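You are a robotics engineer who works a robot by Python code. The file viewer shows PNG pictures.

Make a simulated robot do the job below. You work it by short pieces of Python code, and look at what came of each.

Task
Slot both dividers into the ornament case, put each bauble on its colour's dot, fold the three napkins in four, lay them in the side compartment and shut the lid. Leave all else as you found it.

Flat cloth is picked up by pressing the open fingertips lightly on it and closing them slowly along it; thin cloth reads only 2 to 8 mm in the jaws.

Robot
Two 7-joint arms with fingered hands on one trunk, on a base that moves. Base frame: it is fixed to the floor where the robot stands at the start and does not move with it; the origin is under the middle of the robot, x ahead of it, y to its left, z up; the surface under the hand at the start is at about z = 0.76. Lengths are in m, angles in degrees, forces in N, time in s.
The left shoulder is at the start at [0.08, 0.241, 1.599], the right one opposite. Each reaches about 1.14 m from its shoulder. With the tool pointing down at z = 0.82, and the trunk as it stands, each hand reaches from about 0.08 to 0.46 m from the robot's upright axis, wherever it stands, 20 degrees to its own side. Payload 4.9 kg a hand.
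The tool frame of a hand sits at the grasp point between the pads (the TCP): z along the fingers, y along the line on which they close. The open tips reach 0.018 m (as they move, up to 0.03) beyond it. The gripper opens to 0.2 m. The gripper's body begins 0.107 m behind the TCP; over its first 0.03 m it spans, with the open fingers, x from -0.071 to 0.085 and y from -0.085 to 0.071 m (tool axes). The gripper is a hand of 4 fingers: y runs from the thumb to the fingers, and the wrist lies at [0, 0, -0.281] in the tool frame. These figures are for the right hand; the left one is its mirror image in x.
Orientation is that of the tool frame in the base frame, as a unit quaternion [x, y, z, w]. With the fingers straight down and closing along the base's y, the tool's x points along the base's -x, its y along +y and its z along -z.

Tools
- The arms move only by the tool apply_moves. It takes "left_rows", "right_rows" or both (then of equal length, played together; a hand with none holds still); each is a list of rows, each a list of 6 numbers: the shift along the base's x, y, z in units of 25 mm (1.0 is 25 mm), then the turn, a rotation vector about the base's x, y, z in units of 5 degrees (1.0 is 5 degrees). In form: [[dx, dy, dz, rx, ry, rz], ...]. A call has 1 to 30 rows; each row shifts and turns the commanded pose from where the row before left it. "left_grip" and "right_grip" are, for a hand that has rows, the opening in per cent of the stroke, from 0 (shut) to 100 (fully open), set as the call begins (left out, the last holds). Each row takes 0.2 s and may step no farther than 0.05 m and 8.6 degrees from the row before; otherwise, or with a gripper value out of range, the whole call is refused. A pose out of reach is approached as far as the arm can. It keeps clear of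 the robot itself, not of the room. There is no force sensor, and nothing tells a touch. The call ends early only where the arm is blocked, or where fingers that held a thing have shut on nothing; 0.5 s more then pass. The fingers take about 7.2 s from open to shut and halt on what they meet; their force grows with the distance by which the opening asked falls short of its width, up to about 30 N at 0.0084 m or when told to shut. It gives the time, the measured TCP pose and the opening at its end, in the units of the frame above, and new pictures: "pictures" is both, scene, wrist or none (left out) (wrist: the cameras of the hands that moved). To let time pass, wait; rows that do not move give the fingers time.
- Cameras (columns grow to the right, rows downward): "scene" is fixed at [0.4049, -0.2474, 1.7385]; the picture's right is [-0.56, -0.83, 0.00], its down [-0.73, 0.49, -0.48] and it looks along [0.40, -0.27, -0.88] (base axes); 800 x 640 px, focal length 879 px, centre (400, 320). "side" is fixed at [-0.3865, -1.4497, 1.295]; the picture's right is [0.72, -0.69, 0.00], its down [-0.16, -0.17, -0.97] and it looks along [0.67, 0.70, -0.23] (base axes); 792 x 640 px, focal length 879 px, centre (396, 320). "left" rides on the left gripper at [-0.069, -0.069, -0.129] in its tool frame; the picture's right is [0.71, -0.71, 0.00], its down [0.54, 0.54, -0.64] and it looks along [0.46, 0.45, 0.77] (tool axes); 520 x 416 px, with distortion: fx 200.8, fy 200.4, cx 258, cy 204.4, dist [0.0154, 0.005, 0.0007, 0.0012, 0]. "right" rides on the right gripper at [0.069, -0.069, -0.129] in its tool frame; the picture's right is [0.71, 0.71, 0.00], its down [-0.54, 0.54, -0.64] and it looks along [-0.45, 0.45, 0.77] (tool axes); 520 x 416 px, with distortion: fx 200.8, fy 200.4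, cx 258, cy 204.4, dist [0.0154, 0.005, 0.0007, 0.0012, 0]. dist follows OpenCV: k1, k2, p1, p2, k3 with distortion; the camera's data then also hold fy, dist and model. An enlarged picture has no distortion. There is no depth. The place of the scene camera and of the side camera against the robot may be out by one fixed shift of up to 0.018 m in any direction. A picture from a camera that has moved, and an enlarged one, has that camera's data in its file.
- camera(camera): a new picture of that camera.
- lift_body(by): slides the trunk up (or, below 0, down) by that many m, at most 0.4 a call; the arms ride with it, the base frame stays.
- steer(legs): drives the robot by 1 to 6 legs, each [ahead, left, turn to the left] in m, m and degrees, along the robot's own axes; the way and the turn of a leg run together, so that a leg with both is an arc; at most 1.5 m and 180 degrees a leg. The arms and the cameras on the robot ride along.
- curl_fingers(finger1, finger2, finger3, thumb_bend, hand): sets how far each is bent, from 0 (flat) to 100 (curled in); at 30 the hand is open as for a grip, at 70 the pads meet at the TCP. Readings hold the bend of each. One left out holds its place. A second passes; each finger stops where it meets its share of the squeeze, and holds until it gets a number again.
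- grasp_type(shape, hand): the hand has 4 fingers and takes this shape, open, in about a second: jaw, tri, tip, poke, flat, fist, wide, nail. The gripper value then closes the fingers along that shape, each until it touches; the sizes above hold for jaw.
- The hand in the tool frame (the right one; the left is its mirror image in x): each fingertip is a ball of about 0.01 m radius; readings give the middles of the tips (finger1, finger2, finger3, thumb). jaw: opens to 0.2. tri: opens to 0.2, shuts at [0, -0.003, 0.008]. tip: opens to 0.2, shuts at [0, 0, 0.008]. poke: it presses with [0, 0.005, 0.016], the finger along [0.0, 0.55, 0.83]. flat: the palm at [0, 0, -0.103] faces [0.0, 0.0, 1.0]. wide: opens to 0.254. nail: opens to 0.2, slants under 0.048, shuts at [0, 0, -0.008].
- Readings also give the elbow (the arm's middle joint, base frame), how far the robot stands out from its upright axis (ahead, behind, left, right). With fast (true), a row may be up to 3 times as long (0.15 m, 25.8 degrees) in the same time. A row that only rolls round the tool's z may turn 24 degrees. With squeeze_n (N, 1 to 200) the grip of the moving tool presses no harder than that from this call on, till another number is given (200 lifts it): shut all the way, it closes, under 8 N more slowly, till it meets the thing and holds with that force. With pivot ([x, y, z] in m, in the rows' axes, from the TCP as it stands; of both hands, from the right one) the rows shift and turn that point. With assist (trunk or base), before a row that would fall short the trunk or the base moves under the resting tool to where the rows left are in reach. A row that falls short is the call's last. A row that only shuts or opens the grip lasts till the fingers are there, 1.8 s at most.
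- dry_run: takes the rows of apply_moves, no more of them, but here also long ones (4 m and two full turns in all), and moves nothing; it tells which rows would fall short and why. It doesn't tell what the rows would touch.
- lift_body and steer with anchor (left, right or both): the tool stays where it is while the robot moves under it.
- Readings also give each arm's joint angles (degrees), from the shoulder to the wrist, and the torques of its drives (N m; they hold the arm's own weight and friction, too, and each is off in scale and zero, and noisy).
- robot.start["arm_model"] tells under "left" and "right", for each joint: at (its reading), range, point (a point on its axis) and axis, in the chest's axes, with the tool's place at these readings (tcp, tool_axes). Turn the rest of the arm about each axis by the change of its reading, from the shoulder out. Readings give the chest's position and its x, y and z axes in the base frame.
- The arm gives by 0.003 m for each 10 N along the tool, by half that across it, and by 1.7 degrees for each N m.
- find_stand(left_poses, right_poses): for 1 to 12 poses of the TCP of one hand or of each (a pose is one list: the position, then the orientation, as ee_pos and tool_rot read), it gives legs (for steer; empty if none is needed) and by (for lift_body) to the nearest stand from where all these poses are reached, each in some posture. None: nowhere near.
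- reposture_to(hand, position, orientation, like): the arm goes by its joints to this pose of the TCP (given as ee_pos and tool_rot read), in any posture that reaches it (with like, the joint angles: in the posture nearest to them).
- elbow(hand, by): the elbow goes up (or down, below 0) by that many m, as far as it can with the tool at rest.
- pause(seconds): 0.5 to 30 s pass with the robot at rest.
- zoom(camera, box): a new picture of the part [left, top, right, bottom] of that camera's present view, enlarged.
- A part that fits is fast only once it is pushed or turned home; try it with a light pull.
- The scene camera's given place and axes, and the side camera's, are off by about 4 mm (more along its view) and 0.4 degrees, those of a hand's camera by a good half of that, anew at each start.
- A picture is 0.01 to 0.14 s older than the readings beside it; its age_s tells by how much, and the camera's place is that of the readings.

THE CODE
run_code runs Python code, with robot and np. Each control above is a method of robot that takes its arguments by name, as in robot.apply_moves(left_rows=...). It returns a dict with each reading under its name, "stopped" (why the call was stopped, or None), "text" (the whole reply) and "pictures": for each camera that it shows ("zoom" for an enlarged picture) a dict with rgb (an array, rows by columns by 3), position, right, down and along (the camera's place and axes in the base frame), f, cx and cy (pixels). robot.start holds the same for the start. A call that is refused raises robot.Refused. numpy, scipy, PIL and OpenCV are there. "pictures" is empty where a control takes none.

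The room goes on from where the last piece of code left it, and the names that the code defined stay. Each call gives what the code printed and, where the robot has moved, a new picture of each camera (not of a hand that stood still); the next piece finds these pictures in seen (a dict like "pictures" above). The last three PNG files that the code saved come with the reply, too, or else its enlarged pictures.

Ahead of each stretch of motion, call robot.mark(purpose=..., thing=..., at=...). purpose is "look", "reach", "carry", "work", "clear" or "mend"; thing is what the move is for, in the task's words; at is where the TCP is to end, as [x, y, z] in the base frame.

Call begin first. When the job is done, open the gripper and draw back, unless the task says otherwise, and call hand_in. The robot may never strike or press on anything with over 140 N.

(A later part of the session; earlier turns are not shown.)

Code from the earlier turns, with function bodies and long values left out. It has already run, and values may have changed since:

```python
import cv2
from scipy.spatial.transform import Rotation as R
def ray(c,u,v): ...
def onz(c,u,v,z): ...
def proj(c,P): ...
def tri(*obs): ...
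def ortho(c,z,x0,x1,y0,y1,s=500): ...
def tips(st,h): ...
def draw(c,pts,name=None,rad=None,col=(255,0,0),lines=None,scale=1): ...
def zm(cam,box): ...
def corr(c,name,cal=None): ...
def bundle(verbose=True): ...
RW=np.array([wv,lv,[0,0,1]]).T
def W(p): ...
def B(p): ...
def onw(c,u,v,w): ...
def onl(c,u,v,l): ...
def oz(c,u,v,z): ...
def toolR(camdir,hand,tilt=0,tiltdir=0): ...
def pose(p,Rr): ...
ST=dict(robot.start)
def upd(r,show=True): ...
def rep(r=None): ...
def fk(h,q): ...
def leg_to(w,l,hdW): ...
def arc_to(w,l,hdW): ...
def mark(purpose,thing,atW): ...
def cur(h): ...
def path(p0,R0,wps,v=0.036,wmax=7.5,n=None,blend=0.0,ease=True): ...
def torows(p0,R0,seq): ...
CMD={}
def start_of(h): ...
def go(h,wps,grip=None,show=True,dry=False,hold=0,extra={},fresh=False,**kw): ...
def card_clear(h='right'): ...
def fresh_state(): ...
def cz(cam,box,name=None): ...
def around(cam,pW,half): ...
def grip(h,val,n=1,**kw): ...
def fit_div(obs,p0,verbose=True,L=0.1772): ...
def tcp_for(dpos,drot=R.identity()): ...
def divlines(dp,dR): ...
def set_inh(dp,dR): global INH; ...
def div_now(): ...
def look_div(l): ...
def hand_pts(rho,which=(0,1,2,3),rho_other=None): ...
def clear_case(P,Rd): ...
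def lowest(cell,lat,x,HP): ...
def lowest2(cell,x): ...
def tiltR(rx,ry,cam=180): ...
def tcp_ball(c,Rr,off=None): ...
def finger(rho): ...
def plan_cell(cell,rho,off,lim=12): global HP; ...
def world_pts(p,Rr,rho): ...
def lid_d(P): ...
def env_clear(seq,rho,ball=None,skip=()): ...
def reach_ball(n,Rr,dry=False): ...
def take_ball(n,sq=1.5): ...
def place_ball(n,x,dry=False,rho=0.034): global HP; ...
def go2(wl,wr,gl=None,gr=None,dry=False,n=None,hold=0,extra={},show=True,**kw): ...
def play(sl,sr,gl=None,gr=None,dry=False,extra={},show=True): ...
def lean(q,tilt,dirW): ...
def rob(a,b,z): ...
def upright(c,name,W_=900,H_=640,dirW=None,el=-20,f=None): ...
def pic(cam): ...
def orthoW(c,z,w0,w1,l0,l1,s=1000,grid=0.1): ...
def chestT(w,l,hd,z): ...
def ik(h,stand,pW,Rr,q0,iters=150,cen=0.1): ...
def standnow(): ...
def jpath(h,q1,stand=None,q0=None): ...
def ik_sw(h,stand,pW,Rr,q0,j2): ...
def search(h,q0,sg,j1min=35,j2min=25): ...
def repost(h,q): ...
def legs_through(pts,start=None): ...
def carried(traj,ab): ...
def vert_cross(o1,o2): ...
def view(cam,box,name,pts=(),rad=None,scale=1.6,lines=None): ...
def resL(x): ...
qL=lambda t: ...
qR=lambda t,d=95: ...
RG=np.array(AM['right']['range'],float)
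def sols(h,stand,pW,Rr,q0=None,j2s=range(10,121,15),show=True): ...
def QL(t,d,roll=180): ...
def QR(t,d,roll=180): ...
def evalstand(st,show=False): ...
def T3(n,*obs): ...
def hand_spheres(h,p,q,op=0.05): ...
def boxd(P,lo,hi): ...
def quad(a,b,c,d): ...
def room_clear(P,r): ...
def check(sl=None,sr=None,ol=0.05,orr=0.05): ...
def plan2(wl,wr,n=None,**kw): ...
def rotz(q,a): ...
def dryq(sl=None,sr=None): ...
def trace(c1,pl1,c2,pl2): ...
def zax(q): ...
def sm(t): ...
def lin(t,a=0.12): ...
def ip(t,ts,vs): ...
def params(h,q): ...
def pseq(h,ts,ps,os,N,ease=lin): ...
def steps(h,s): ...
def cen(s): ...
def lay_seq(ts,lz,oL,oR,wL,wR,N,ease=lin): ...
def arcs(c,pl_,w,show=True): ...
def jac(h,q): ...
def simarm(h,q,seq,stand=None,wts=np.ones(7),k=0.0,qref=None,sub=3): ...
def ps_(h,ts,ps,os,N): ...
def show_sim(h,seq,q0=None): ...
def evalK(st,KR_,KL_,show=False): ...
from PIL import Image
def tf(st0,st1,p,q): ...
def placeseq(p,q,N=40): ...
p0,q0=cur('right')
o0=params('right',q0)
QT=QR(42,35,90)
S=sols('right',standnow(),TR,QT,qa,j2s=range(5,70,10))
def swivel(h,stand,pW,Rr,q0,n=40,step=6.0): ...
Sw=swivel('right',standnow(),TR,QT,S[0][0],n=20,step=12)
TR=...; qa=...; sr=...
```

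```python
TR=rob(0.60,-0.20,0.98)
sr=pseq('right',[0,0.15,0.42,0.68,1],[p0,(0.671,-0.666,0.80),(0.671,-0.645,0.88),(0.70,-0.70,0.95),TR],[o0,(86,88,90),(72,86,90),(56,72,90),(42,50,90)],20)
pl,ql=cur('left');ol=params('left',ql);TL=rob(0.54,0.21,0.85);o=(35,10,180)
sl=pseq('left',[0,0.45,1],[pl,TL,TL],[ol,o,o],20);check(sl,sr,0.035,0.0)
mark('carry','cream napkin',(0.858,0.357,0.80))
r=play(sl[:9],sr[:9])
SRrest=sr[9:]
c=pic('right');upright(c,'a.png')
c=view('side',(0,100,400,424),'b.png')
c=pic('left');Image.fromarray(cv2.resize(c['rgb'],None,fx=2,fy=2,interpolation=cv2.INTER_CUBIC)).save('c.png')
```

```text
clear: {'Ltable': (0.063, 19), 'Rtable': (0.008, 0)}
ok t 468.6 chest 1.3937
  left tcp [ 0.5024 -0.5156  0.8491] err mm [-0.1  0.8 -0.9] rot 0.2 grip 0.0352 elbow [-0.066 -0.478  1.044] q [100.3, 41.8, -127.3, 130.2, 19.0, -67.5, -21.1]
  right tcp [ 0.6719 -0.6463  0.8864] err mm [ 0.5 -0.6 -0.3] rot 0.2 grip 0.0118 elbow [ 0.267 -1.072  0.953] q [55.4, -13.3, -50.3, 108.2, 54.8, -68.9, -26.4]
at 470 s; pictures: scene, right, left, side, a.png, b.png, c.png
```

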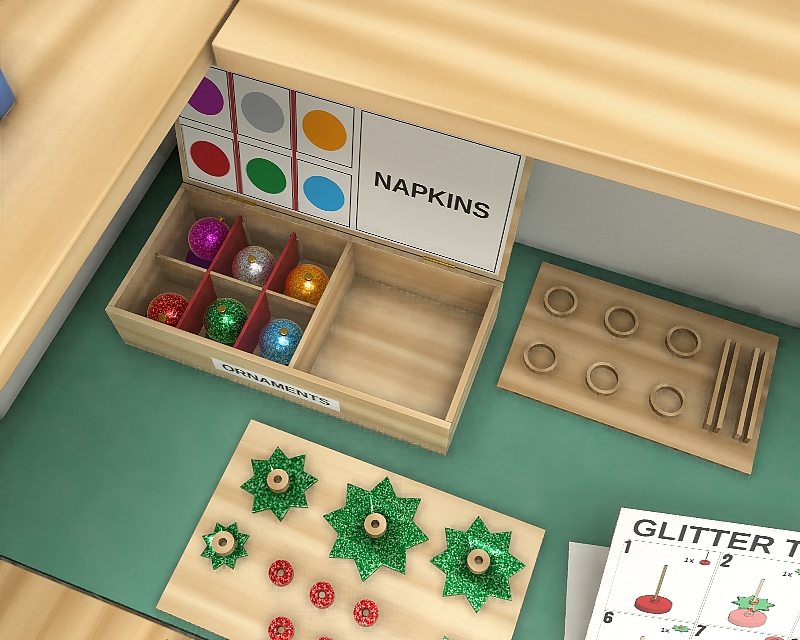

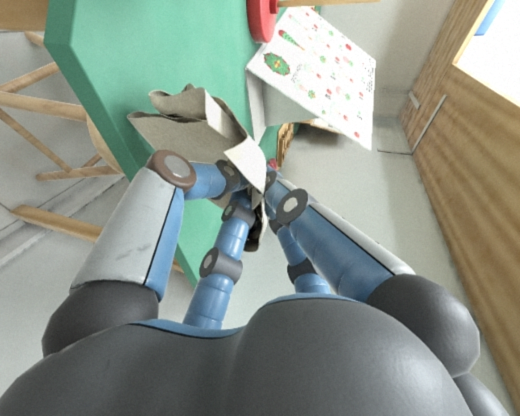

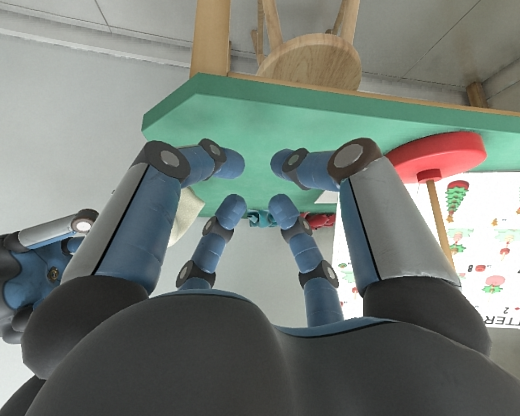

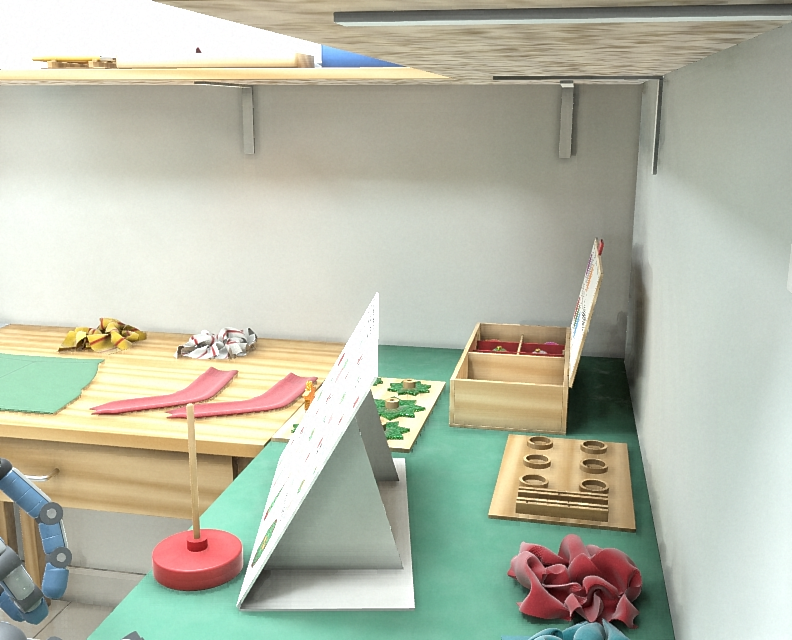

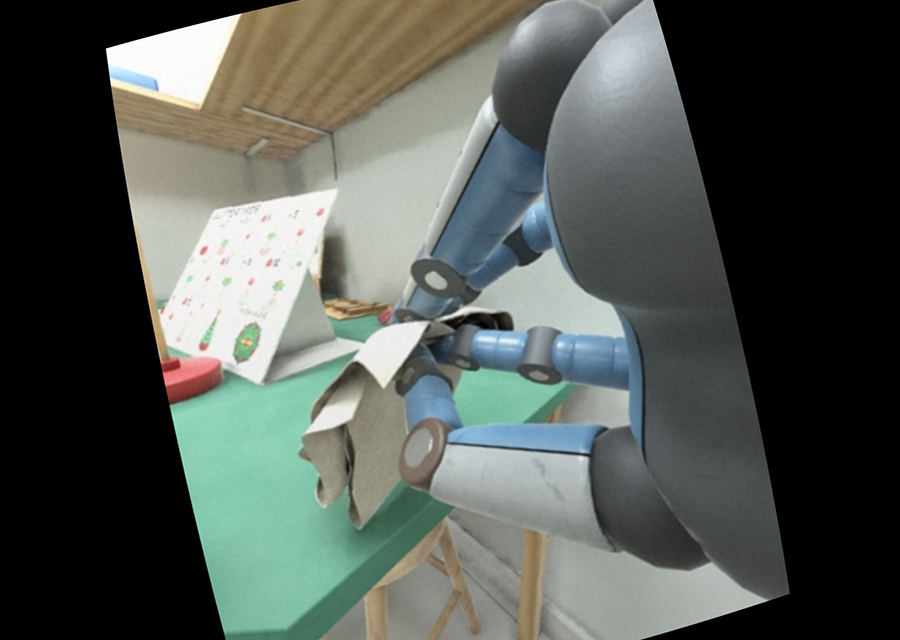

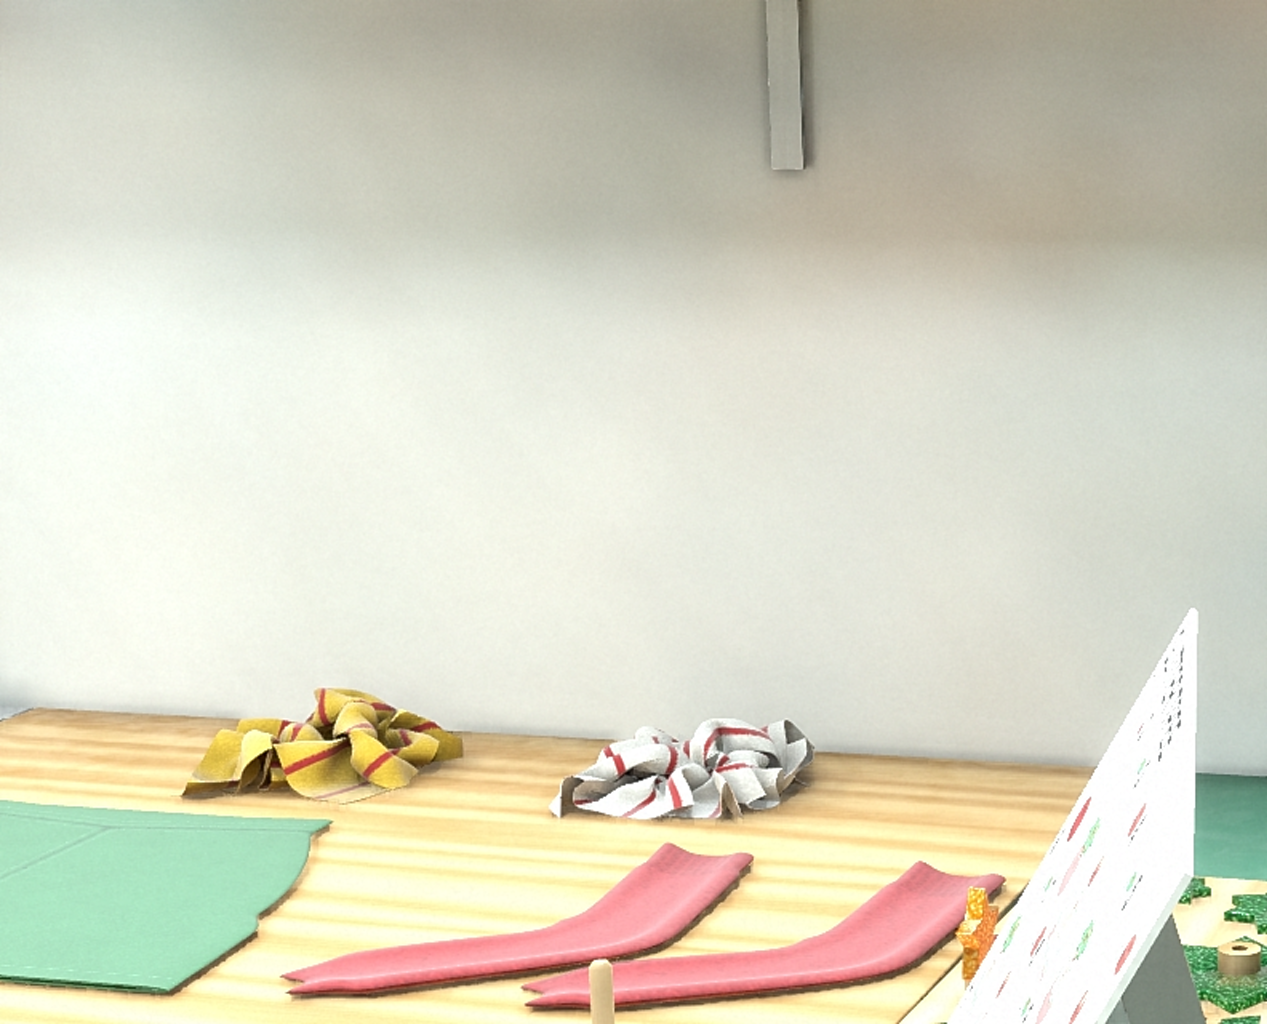

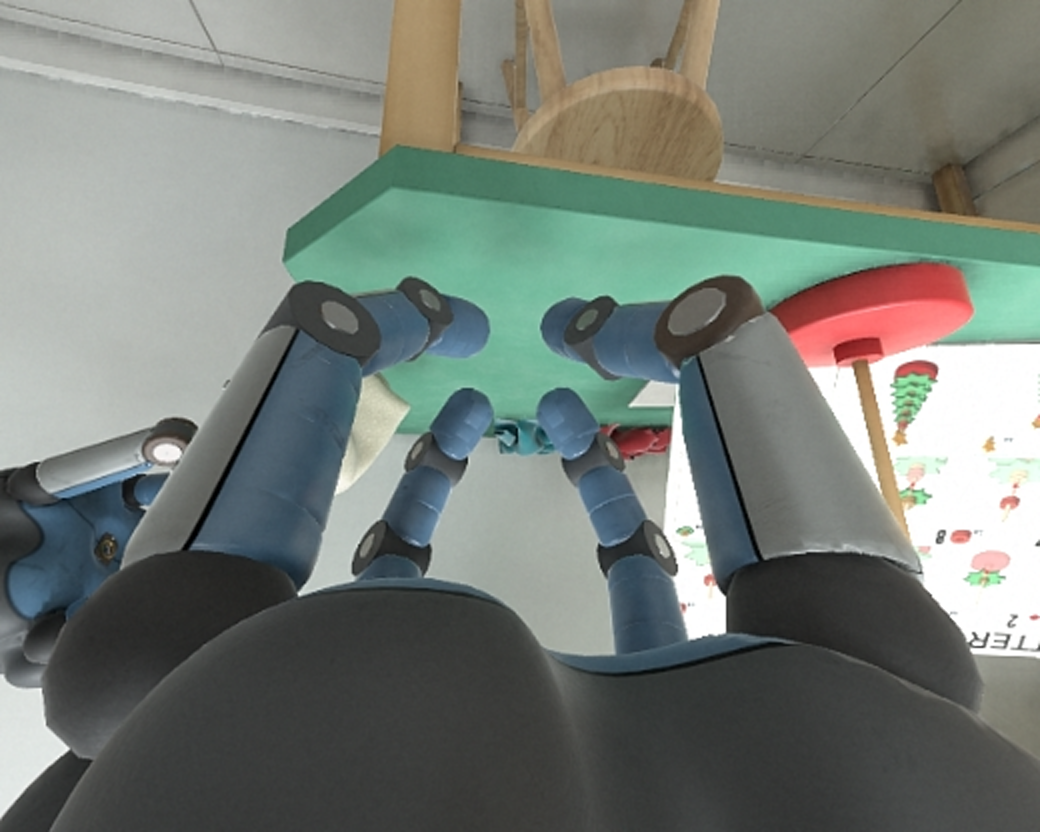

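```python
c=view('right',(110,60,330,260),'a.png',scale=1.0)
c=view('left',(60,150,230,290),'b.png',scale=1.0)
print(ST['right_bend'])
```

```text
[67.0, 69.0, 65.0, 64.0]
at 470 s; pictures: a.png, b.png
```

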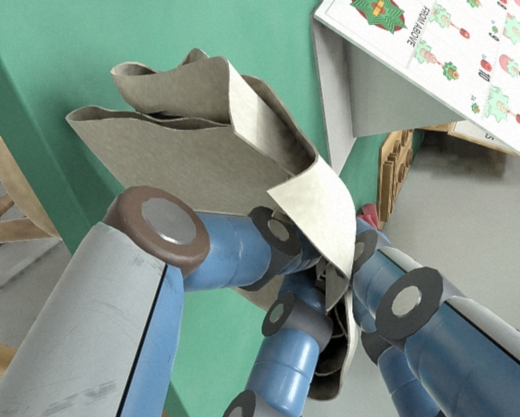

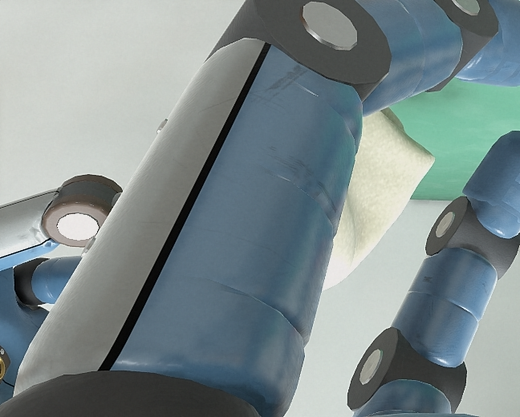

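```python
r=go_seq=None
def playone(h,seq,g=None,extra={}):
    rows=torows(*start_of(h),seq)
    for i in range(0,len(rows),30):
        a={h+'_rows':rows[i:i+30]};a.update(extra)
        if g is not None and i==0: a[h+'_grip']=float(g)
        r=upd(robot.apply_moves(**a),False)
        if r['stopped']: break
    if r['stopped']: CMD.pop(h,None)
    else: CMD[h]=seq[-1]
    p,q=cur(h)
    print('STOPPED '+str(r['stopped']) if r['stopped'] else 'ok','t',ST['time'],h,'tcp',p,'err mm',((p-seq[-1][0])*1000).round(1),'grip',ST[h+'_grip_width'],'elbow',W(ST[h+'_elbow']).round(3),'q',ST[h+'_joint angles'],'chest',ST['chest position'][2])
    return r
r=playone('right',SRrest)
r=upd(robot.lift_body(by=0.15),False);CMD.clear();rep(r)
legs,traj=legs_through([(0.10,-0.55,50),(0.15,-0.05,63)]);print(legs)
for nm,pt in (('leg',(0.535,-0.58)),('deskleg',(0.44,0.16))): print(nm,np.linalg.norm(traj[:,:2]-pt,axis=1).min())
for t in traj[::2]:
    print(t.round(2),tf(standnow(),(*t,standnow()[3]),*cur('right'))[0].round(2),tf(standnow(),(*t,standnow()[3]),*cur('left'))[0].round(2))
c=view('side',(0,200,500,640),'a.png')
```

```text
ok t 472.4 right tcp [ 0.755  -0.8464  0.9801] err mm [ 0.4 -1.1  0.1] grip 0.0118 elbow [ 0.312 -1.092  0.946] q [58.2, -7.1, -50.6, 136.4, 14.3, -94.3, 20.4] chest 1.3932
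t 475.0 base W [ 0.133 -0.963] hd 29.1 chest z 1.5427
left tcp [ 0.5025 -0.5151  0.9989] grip 0.0352 elbow [-0.065 -0.477  1.193] q [100.2, 41.8, -127.2, 130.3, 19.1, -67.6, -21.2]
right tcp [ 0.7553 -0.8462  1.1299] grip 0.0118 elbow [ 0.311 -1.089  1.096] q [60.7, -7.4, -52.8, 136.4, 14.1, -94.5, 20.0]
[[0.23869189203886487, 0.34115598930539964, 20.862671337748047], [0.4454947381573728, 0.23477747863878876, 13.0]]
leg 0.4194930150467426
deskleg 0.3580502757993632
[ 0.14 -0.92 31.22] [ 0.75 -0.78  1.13] [ 0.49 -0.46  1.  ]
[ 0.14 -0.84 35.4 ] [ 0.74 -0.65  1.13] [ 0.46 -0.35  1.  ]
[ 0.14 -0.75 39.57] [ 0.73 -0.53  1.13] [ 0.42 -0.25  1.  ]
[ 0.13 -0.67 43.74] [ 0.7  -0.4   1.13] [ 0.37 -0.15  1.  ]
[ 0.11 -0.59 47.91] [ 0.66 -0.28  1.13] [ 0.32 -0.05  1.  ]
[ 0.11 -0.5  51.3 ] [ 0.64 -0.16  1.13] [0.28 0.05 1.  ]
[ 0.13 -0.4  53.9 ] [ 0.64 -0.03  1.13] [0.27 0.16 1.  ]
[ 0.14 -0.3  56.5 ] [0.64 0.09 1.13] [0.26 0.27 1.  ]
[ 0.15 -0.2  59.1 ] [0.63 0.21 1.13] [0.24 0.37 1.  ]
[ 0.15 -0.1  61.7 ] [0.61 0.33 1.13] [0.22 0.48 1.  ]
at 475 s; pictures: scene, right, left, side, a.png
```

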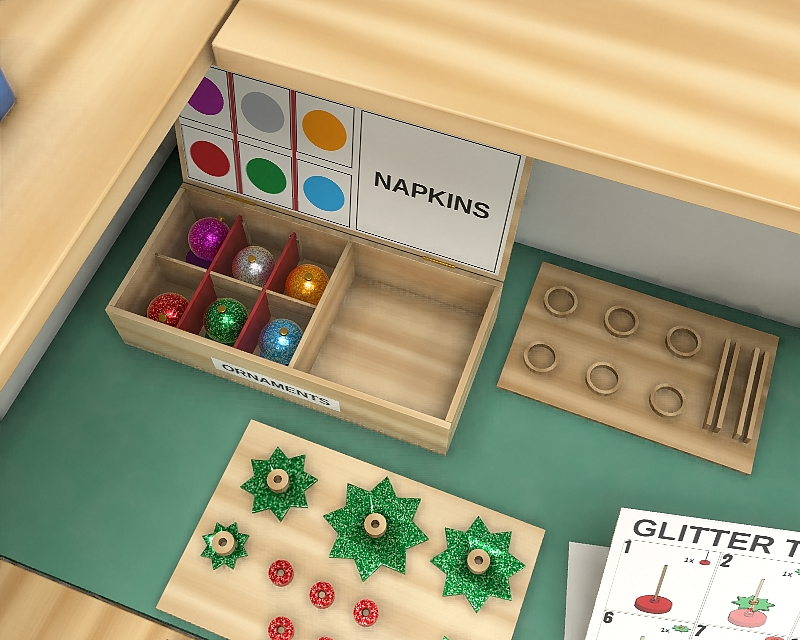

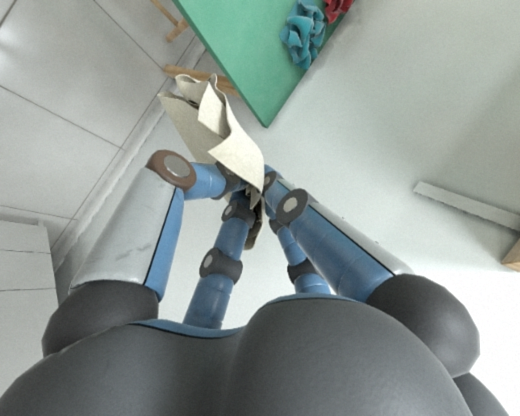

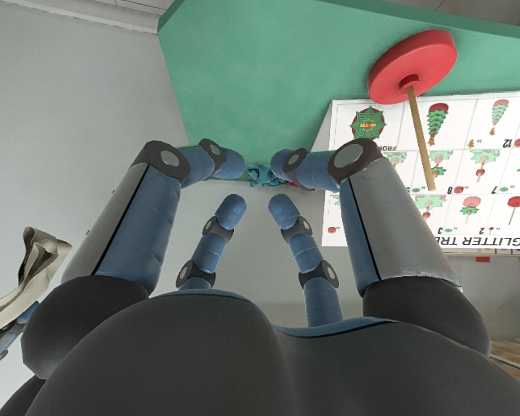

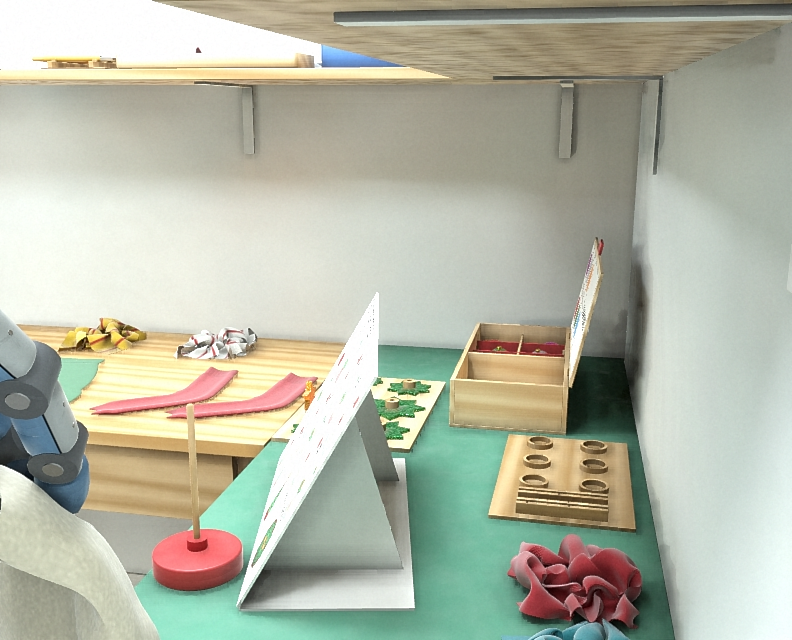

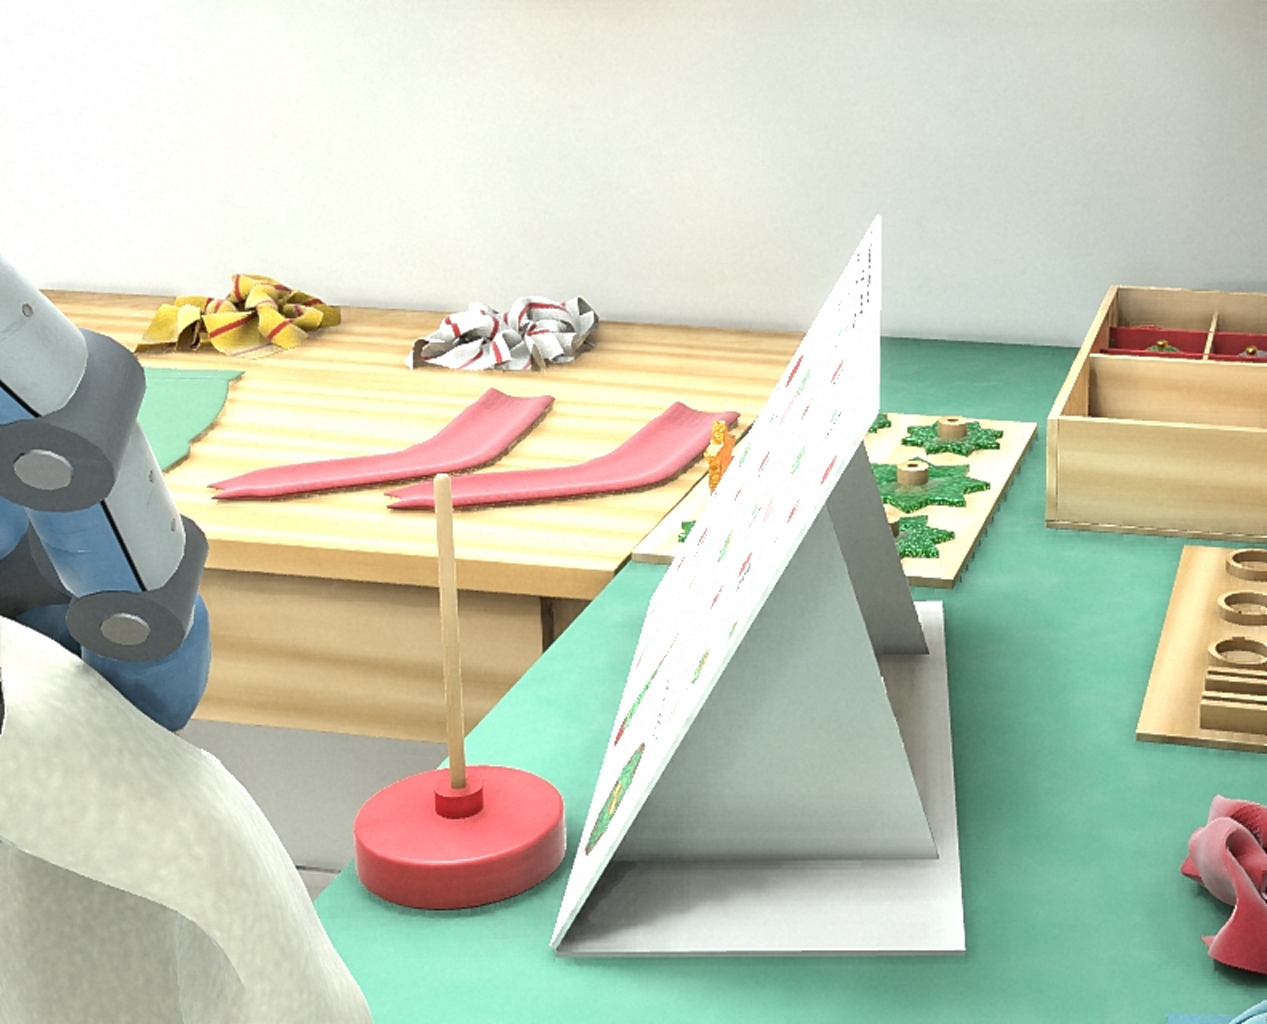

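```python
legs,traj=legs_through([(0.07,-0.42,58),(0.15,-0.05,63)]);print(legs)
for nm,pt in (('leg',(0.535,-0.58)),('deskleg',(0.44,0.16))): print(nm,np.linalg.norm(traj[:,:2]-pt,axis=1).min())
for t in traj[::2]:
    print(t.round(2),tf(standnow(),(*t,standnow()[3]),*cur('right'))[0].round(2),tf(standnow(),(*t,standnow()[3]),*cur('left'))[0].round(2))
r=upd(robot.steer(legs=legs),False);CMD.clear();rep(r)
```

```text
[[0.3318237861375673, 0.4414100087932127, 28.862671337748047], [0.36154020163948974, 0.11260398851242442, 5.0]]
leg 0.4102341677219777
deskleg 0.35805027579936305
[ 0.14 -0.91 32.02] [ 0.75 -0.76  1.13] [ 0.49 -0.44  1.  ]
[ 0.14 -0.8  37.8 ] [ 0.74 -0.59  1.13] [ 0.44 -0.3   1.  ]
[ 0.14 -0.69 43.57] [ 0.71 -0.42  1.13] [ 0.38 -0.16  1.  ]
[ 0.12 -0.58 49.34] [ 0.66 -0.25  1.13] [ 0.31 -0.03  1.  ]
[ 0.09 -0.47 55.11] [ 0.6  -0.09  1.13] [0.22 0.09 1.  ]
[ 0.08 -0.38 58.5 ] [0.56 0.02 1.13] [0.18 0.19 1.  ]
[ 0.1  -0.31 59.5 ] [0.58 0.11 1.13] [0.19 0.26 1.  ]
[ 0.11 -0.24 60.5 ] [0.58 0.19 1.13] [0.2  0.34 1.  ]
[ 0.13 -0.16 61.5 ] [0.59 0.27 1.13] [0.2  0.41 1.  ]
[ 0.14 -0.09 62.5 ] [0.6  0.35 1.13] [0.21 0.49 1.  ]
t 481.4 base W [ 0.158 -0.046] hd 63.6 chest z 1.5427
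left tcp [0.2145 0.5359 0.9991] grip 0.0352 elbow [-0.277  0.248  1.193] q [100.2, 41.8, -127.1, 130.3, 19.2, -67.7, -21.1]
right tcp [0.6089 0.4042 1.1302] grip 0.0118 elbow [ 0.377 -0.047  1.096] q [60.7, -7.5, -52.8, 136.4, 14.3, -94.4, 20.0]
at 482 s; pictures: scene, right, left, side
```

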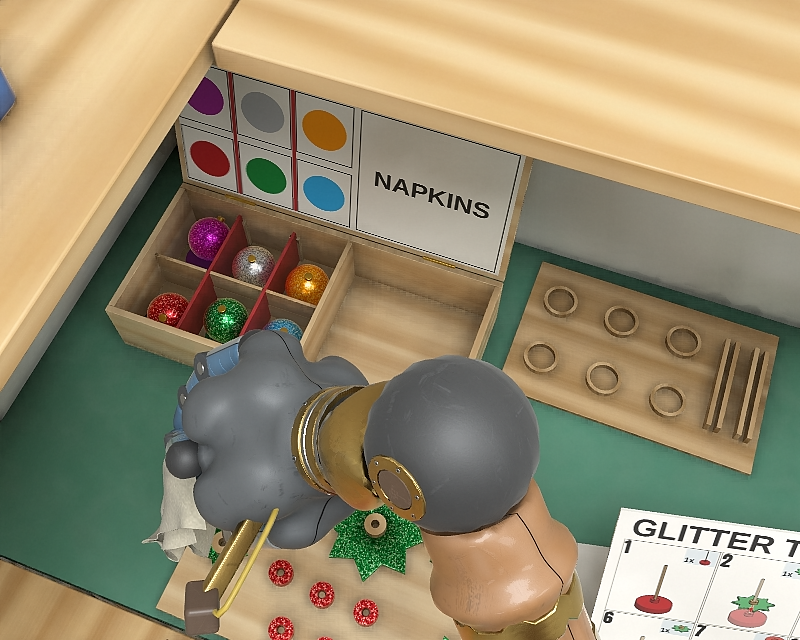

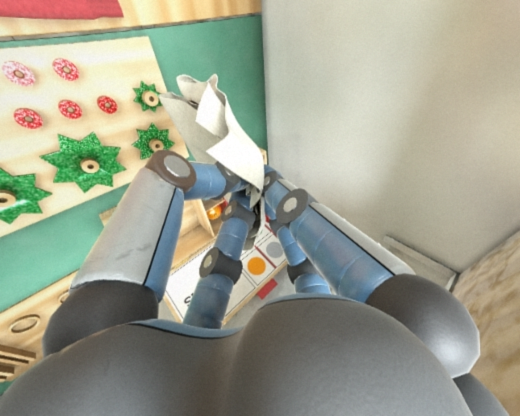

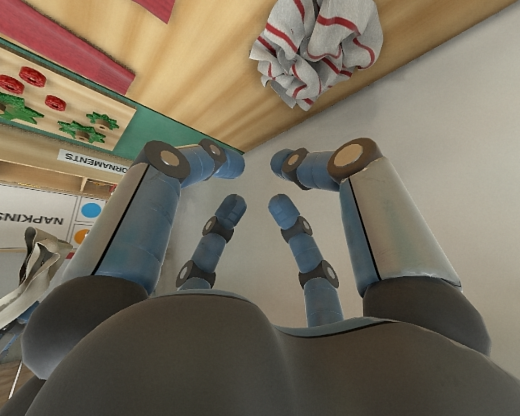

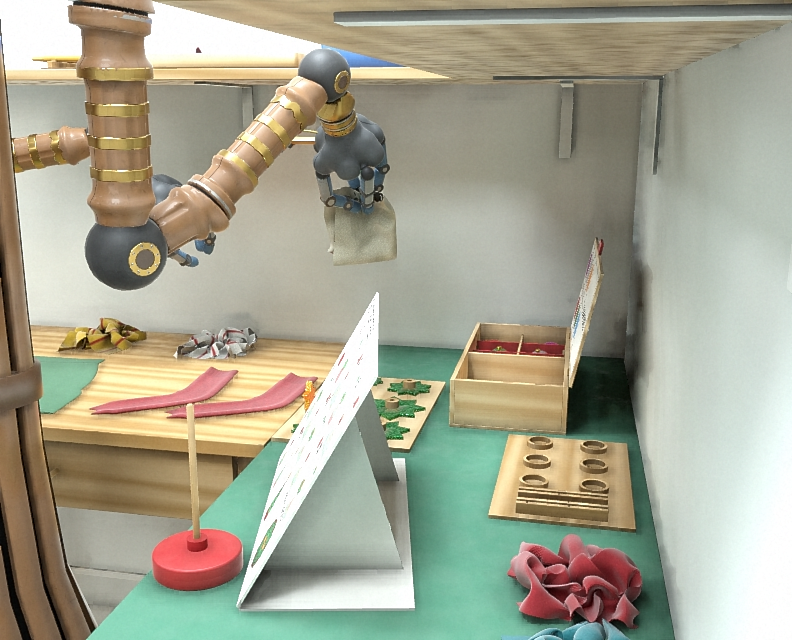

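```python
cs=view('side',(290,160,430,280),'a.png')
cc=view('scene',(100,400,300,600),'b.png')
cl=view('left',(0,190,130,330),'c.png',scale=1.5)
print(cen(cur('right')),params('right',cur('right')[1]))
```

```text
[0.6095 0.4095 1.1243] (np.float64(42.01524229173016), np.float64(84.20808364710655), np.float64(89.88830443302791))
at 485 s; pictures: a.png, b.png, c.png
```

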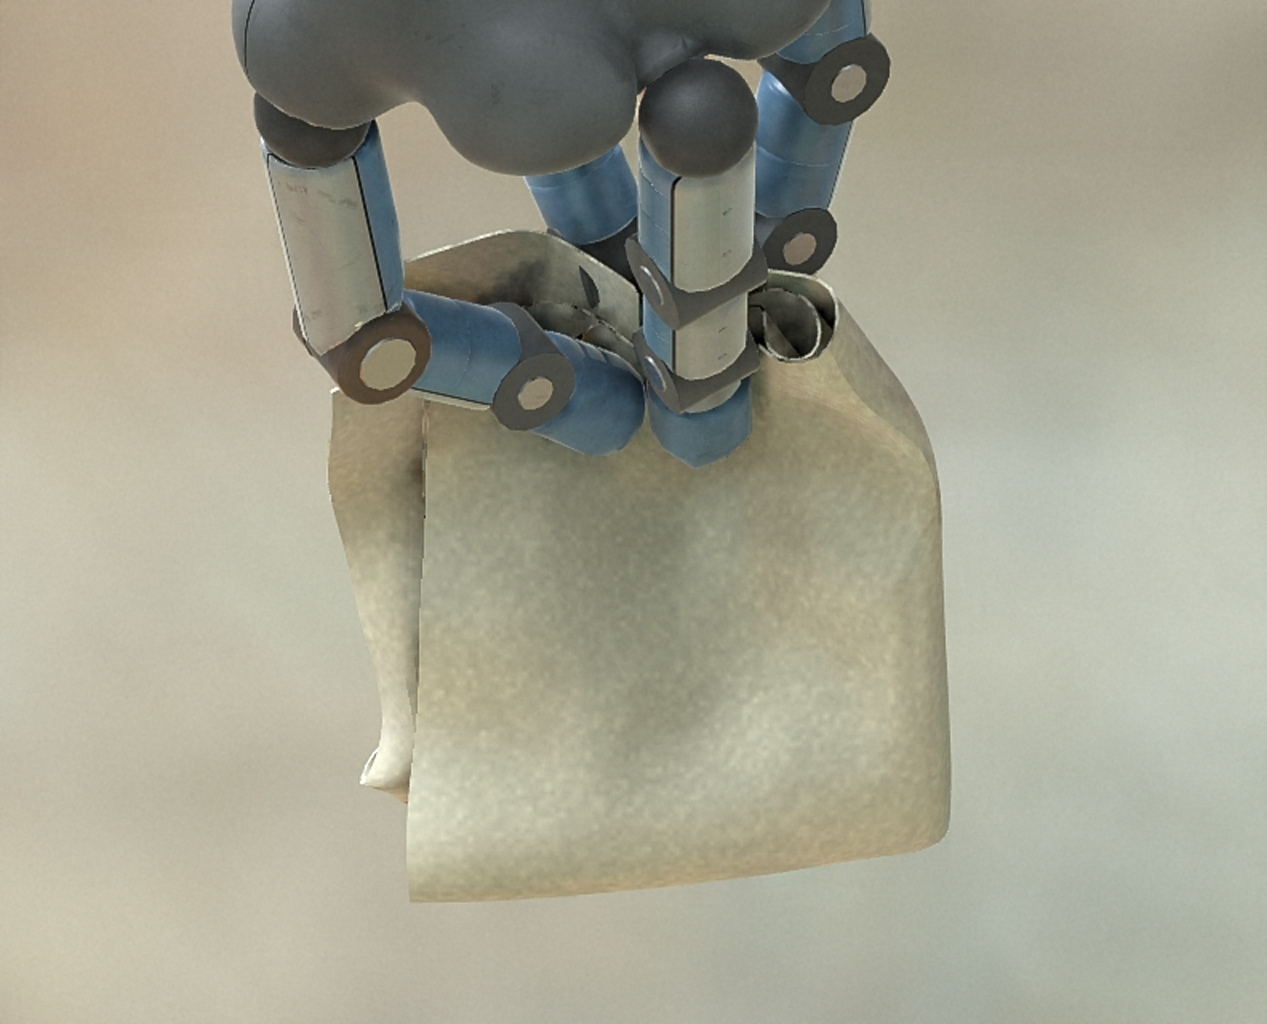

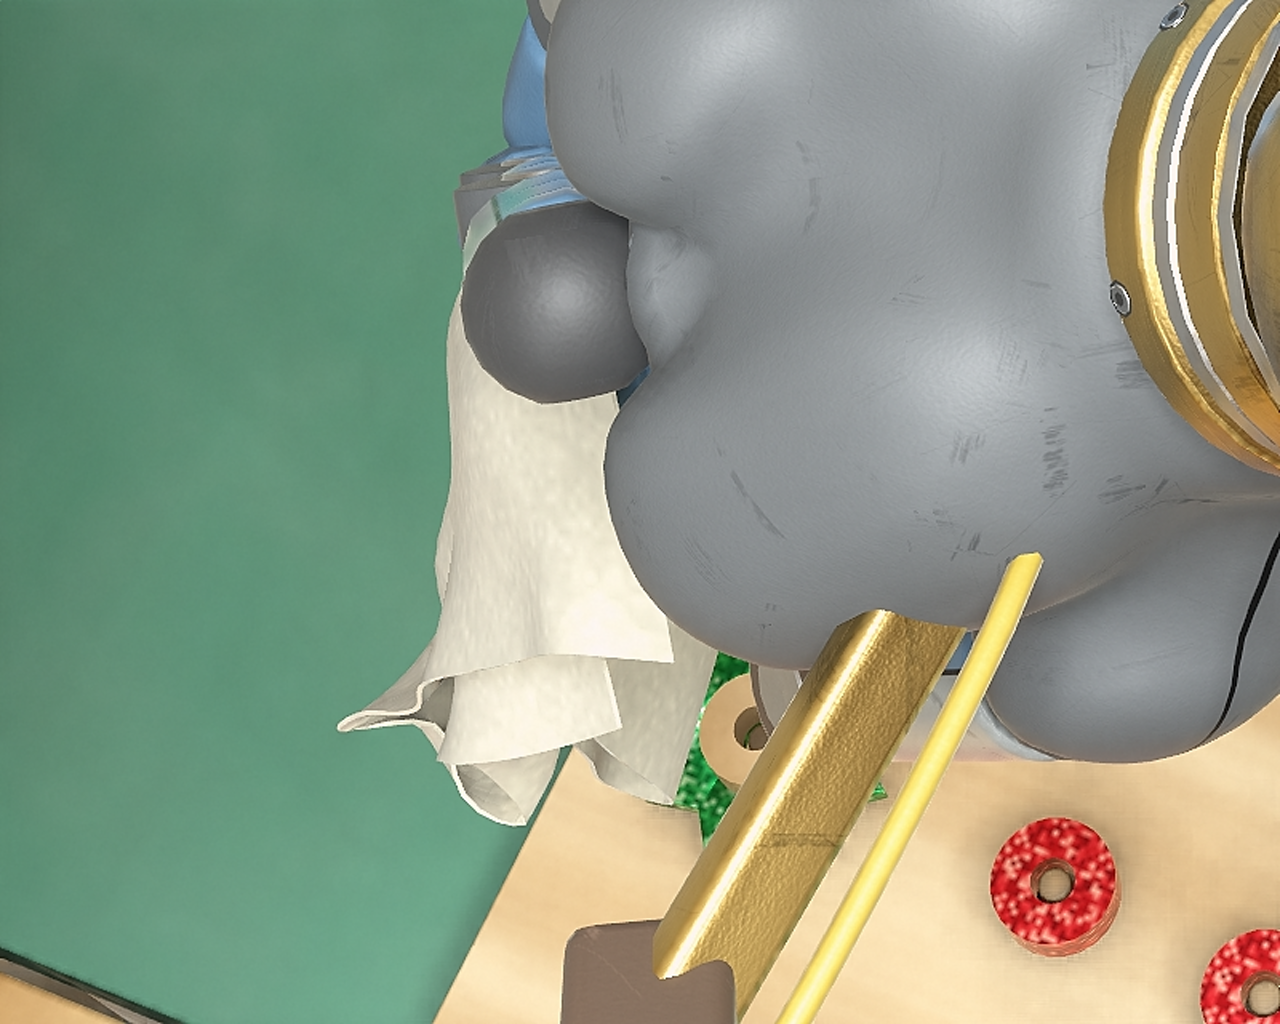

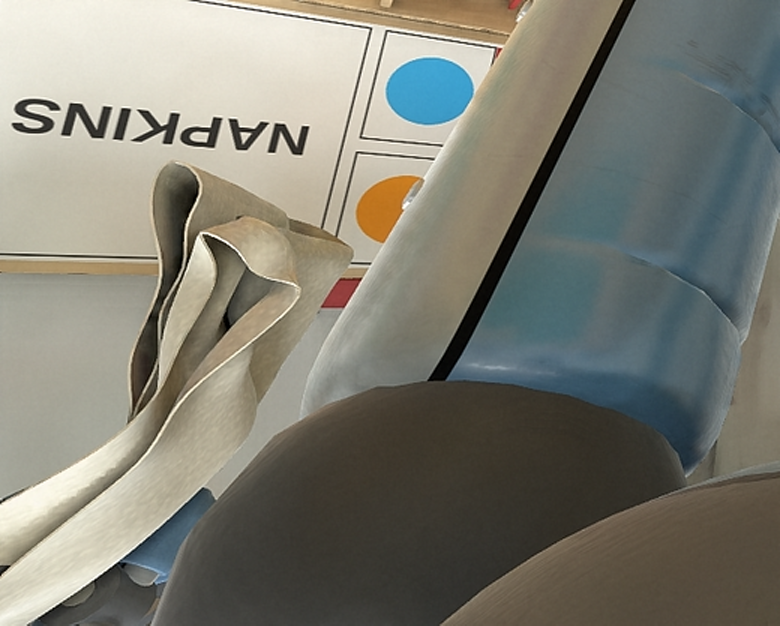

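```python
A=T3('bottom-half front fold corner',(cs,410,902),(cl,178,163))
A2=T3('back fold corner',(cs,945,838),(cl,349,250))
A3=T3('top-half front fold corner',(cs,362,780),(cl,297,288),(cc,340,725))
A4=T3('top hem corner',(cs,333,392),(cc,672,661))
p,q=cur('right');c0=cen((p,q))
for X in (A,A2,A3,A4):
    d=X-c0;a=np.radians(84.2);print('fwd %.3f left %.3f up %.3f'%(d[0]*np.cos(a)+d[1]*np.sin(a),-d[0]*np.sin(a)+d[1]*np.cos(a),d[2]))
```

```text
bottom-half front fold corner [0.551  0.3976 1.0072] [0.7 0.7] d from L 0.364 R 0.136
back fold corner [0.6591 0.4475 1.0233] [7. 7.] d from L 0.454 R 0.126
top-half front fold corner [0.5351 0.4346 1.0383] [12.3  9.3  5.8] d from L 0.338 R 0.122
top hem corner [0.5476 0.3692 1.1202] [4.1 4.1] d from L 0.392 R 0.071
fwd -0.018 left 0.057 up -0.117
fwd 0.043 left -0.046 up -0.101
fwd 0.017 left 0.077 up -0.086
fwd -0.046 left 0.057 up -0.004
at 485 s; pictures: none, as the robot has not moved
```

```python
def case_clear(P,r):
    d={}
    d['front']=(boxd(P,(0.789,0.259,0.76),(0.798,0.679,0.8445))-r).min()
    d['back']=(boxd(P,(0.976,0.259,0.76),(0.985,0.679,0.8445))-r).min()
    d['side']=(boxd(P,(0.789,0.259,0.76),(0.985,0.267,0.8445))-r).min()
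    d['part']=(boxd(P,(0.789,0.4465,0.76),(0.985,0.679,0.8445))-r).min()
    d['floor']=(boxd(P,(0.789,0.259,0.76),(0.985,0.679,0.766))-r).min()
    u=np.array([np.cos(np.radians(77)),np.sin(np.radians(77))]);n=np.array([-u[1],u[0]]);X=P[:,[0,2]]-[0.985,0.845]
    d['lid']=(boxd(np.c_[X@u,P[:,1],X@n],(0,0.259,-0.008),(0.215,0.679,0.003))-r).min()
    d['sideshelf']=(boxd(P,(-1,0.42,1.32),(1.2,0.8,1.38))-r).min()
    return d
def checkc(h,seq,op=0.0):
    out={}
    for i,s in enumerate(seq):
        o=op[i] if hasattr(op,'__len__') else op
        for k,v in case_clear(*hand_spheres(h,*s,o)).items():
            if v<out.get(k,(9,))[0]: out[k]=(round(float(v),3),i)
    print('case:',{k:v for k,v in out.items() if v[0]<0.05})
def cseq(h,ts,cs_,os,N,ease=lin):
    p,q=start_of(h);o=list(params(h,q));o[2]=os[0][2]+((o[2]-os[0][2]+180)%360-180);o[1]=os[0][1]+((o[1]-os[0][1]+180)%360-180)
    s=pseq(h,ts,[cen((p,q))]+list(cs_),[o]+list(os),N,ease)
    return [(p-0.008*zax(q),q) for p,q in s]
def arm_card(h,seq,q0=None):
    Qs,_=simarm(h,ST[h+'_joint angles'] if q0 is None else q0,seq);c,Rc=chestT(*standnow());m=9;ms=9
    a=np.linspace([0.7027,0.09,1.026],[0.79,-0.32,1.026],40)
    for q in Qs:
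        P=c+fk(h,q)[0]@Rc.T;b=np.r_[np.linspace(P[1],P[3],20),np.linspace(P[3],P[5],20)]
        m=min(m,np.linalg.norm(a[:,None]-b[None],axis=2).min()-0.058)
        ms=min(ms,boxd(b,(0.758,-0.73,1.32),(1.2,0.8,1.38)).min()-0.058,boxd(b,(-1,0.42,1.32),(1.2,0.8,1.38)).min()-0.058)
    print('arm-card',round(m,3),'arm-shelf',round(ms,3))
LP=0.347
s=cseq('right',[0,0.42,0.66,0.84,1],[(0.77,0.37,1.035),(0.895,LP,0.985),(0.922,LP,0.925),(0.948,LP,0.888)],[(42,22,90),(38,0,90),(36,0,90),(35,0,90)],26)
print(steps('right',s));check(None,s,0.035,0.01);checkc('right',s,0.01);qa=show_sim('right',s);arm_card('right',s)
```

```text
(np.float64(0.029), np.float64(7.4))
clear: {'Rshelf': (0.058, 15)}
case: {'back': (0.042, 25), 'lid': (0.026, 25)}
right end [ 57.  23. -59.  81. -13. -79. 112.] elbow [ 0.6  -0.02  1.14] min margin [ 39.  53.  78.  12. 136.  22.  60.] J2 range -13.0 23.0
arm-card 0.059 arm-shelf 0.056
at 485 s; pictures: none, as the robot has not moved
```

```python
r=playone('right',s)
cs=view('side',(430,200,650,440),'a.png')
cc=view('scene',(260,200,540,480),'b.png')
upright(pic('right'),'c.png')
```

```text
ok t 491.6 right tcp [0.9431 0.346  0.8947] err mm [-0.3 -1.   0.1] grip 0.0118 elbow [ 0.593 -0.026  1.135] q [58.1, 21.8, -60.1, 83.2, -13.2, -79.5, 111.6] chest 1.5428
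at 492 s; pictures: scene, right, side, a.png, b.png, c.png
```

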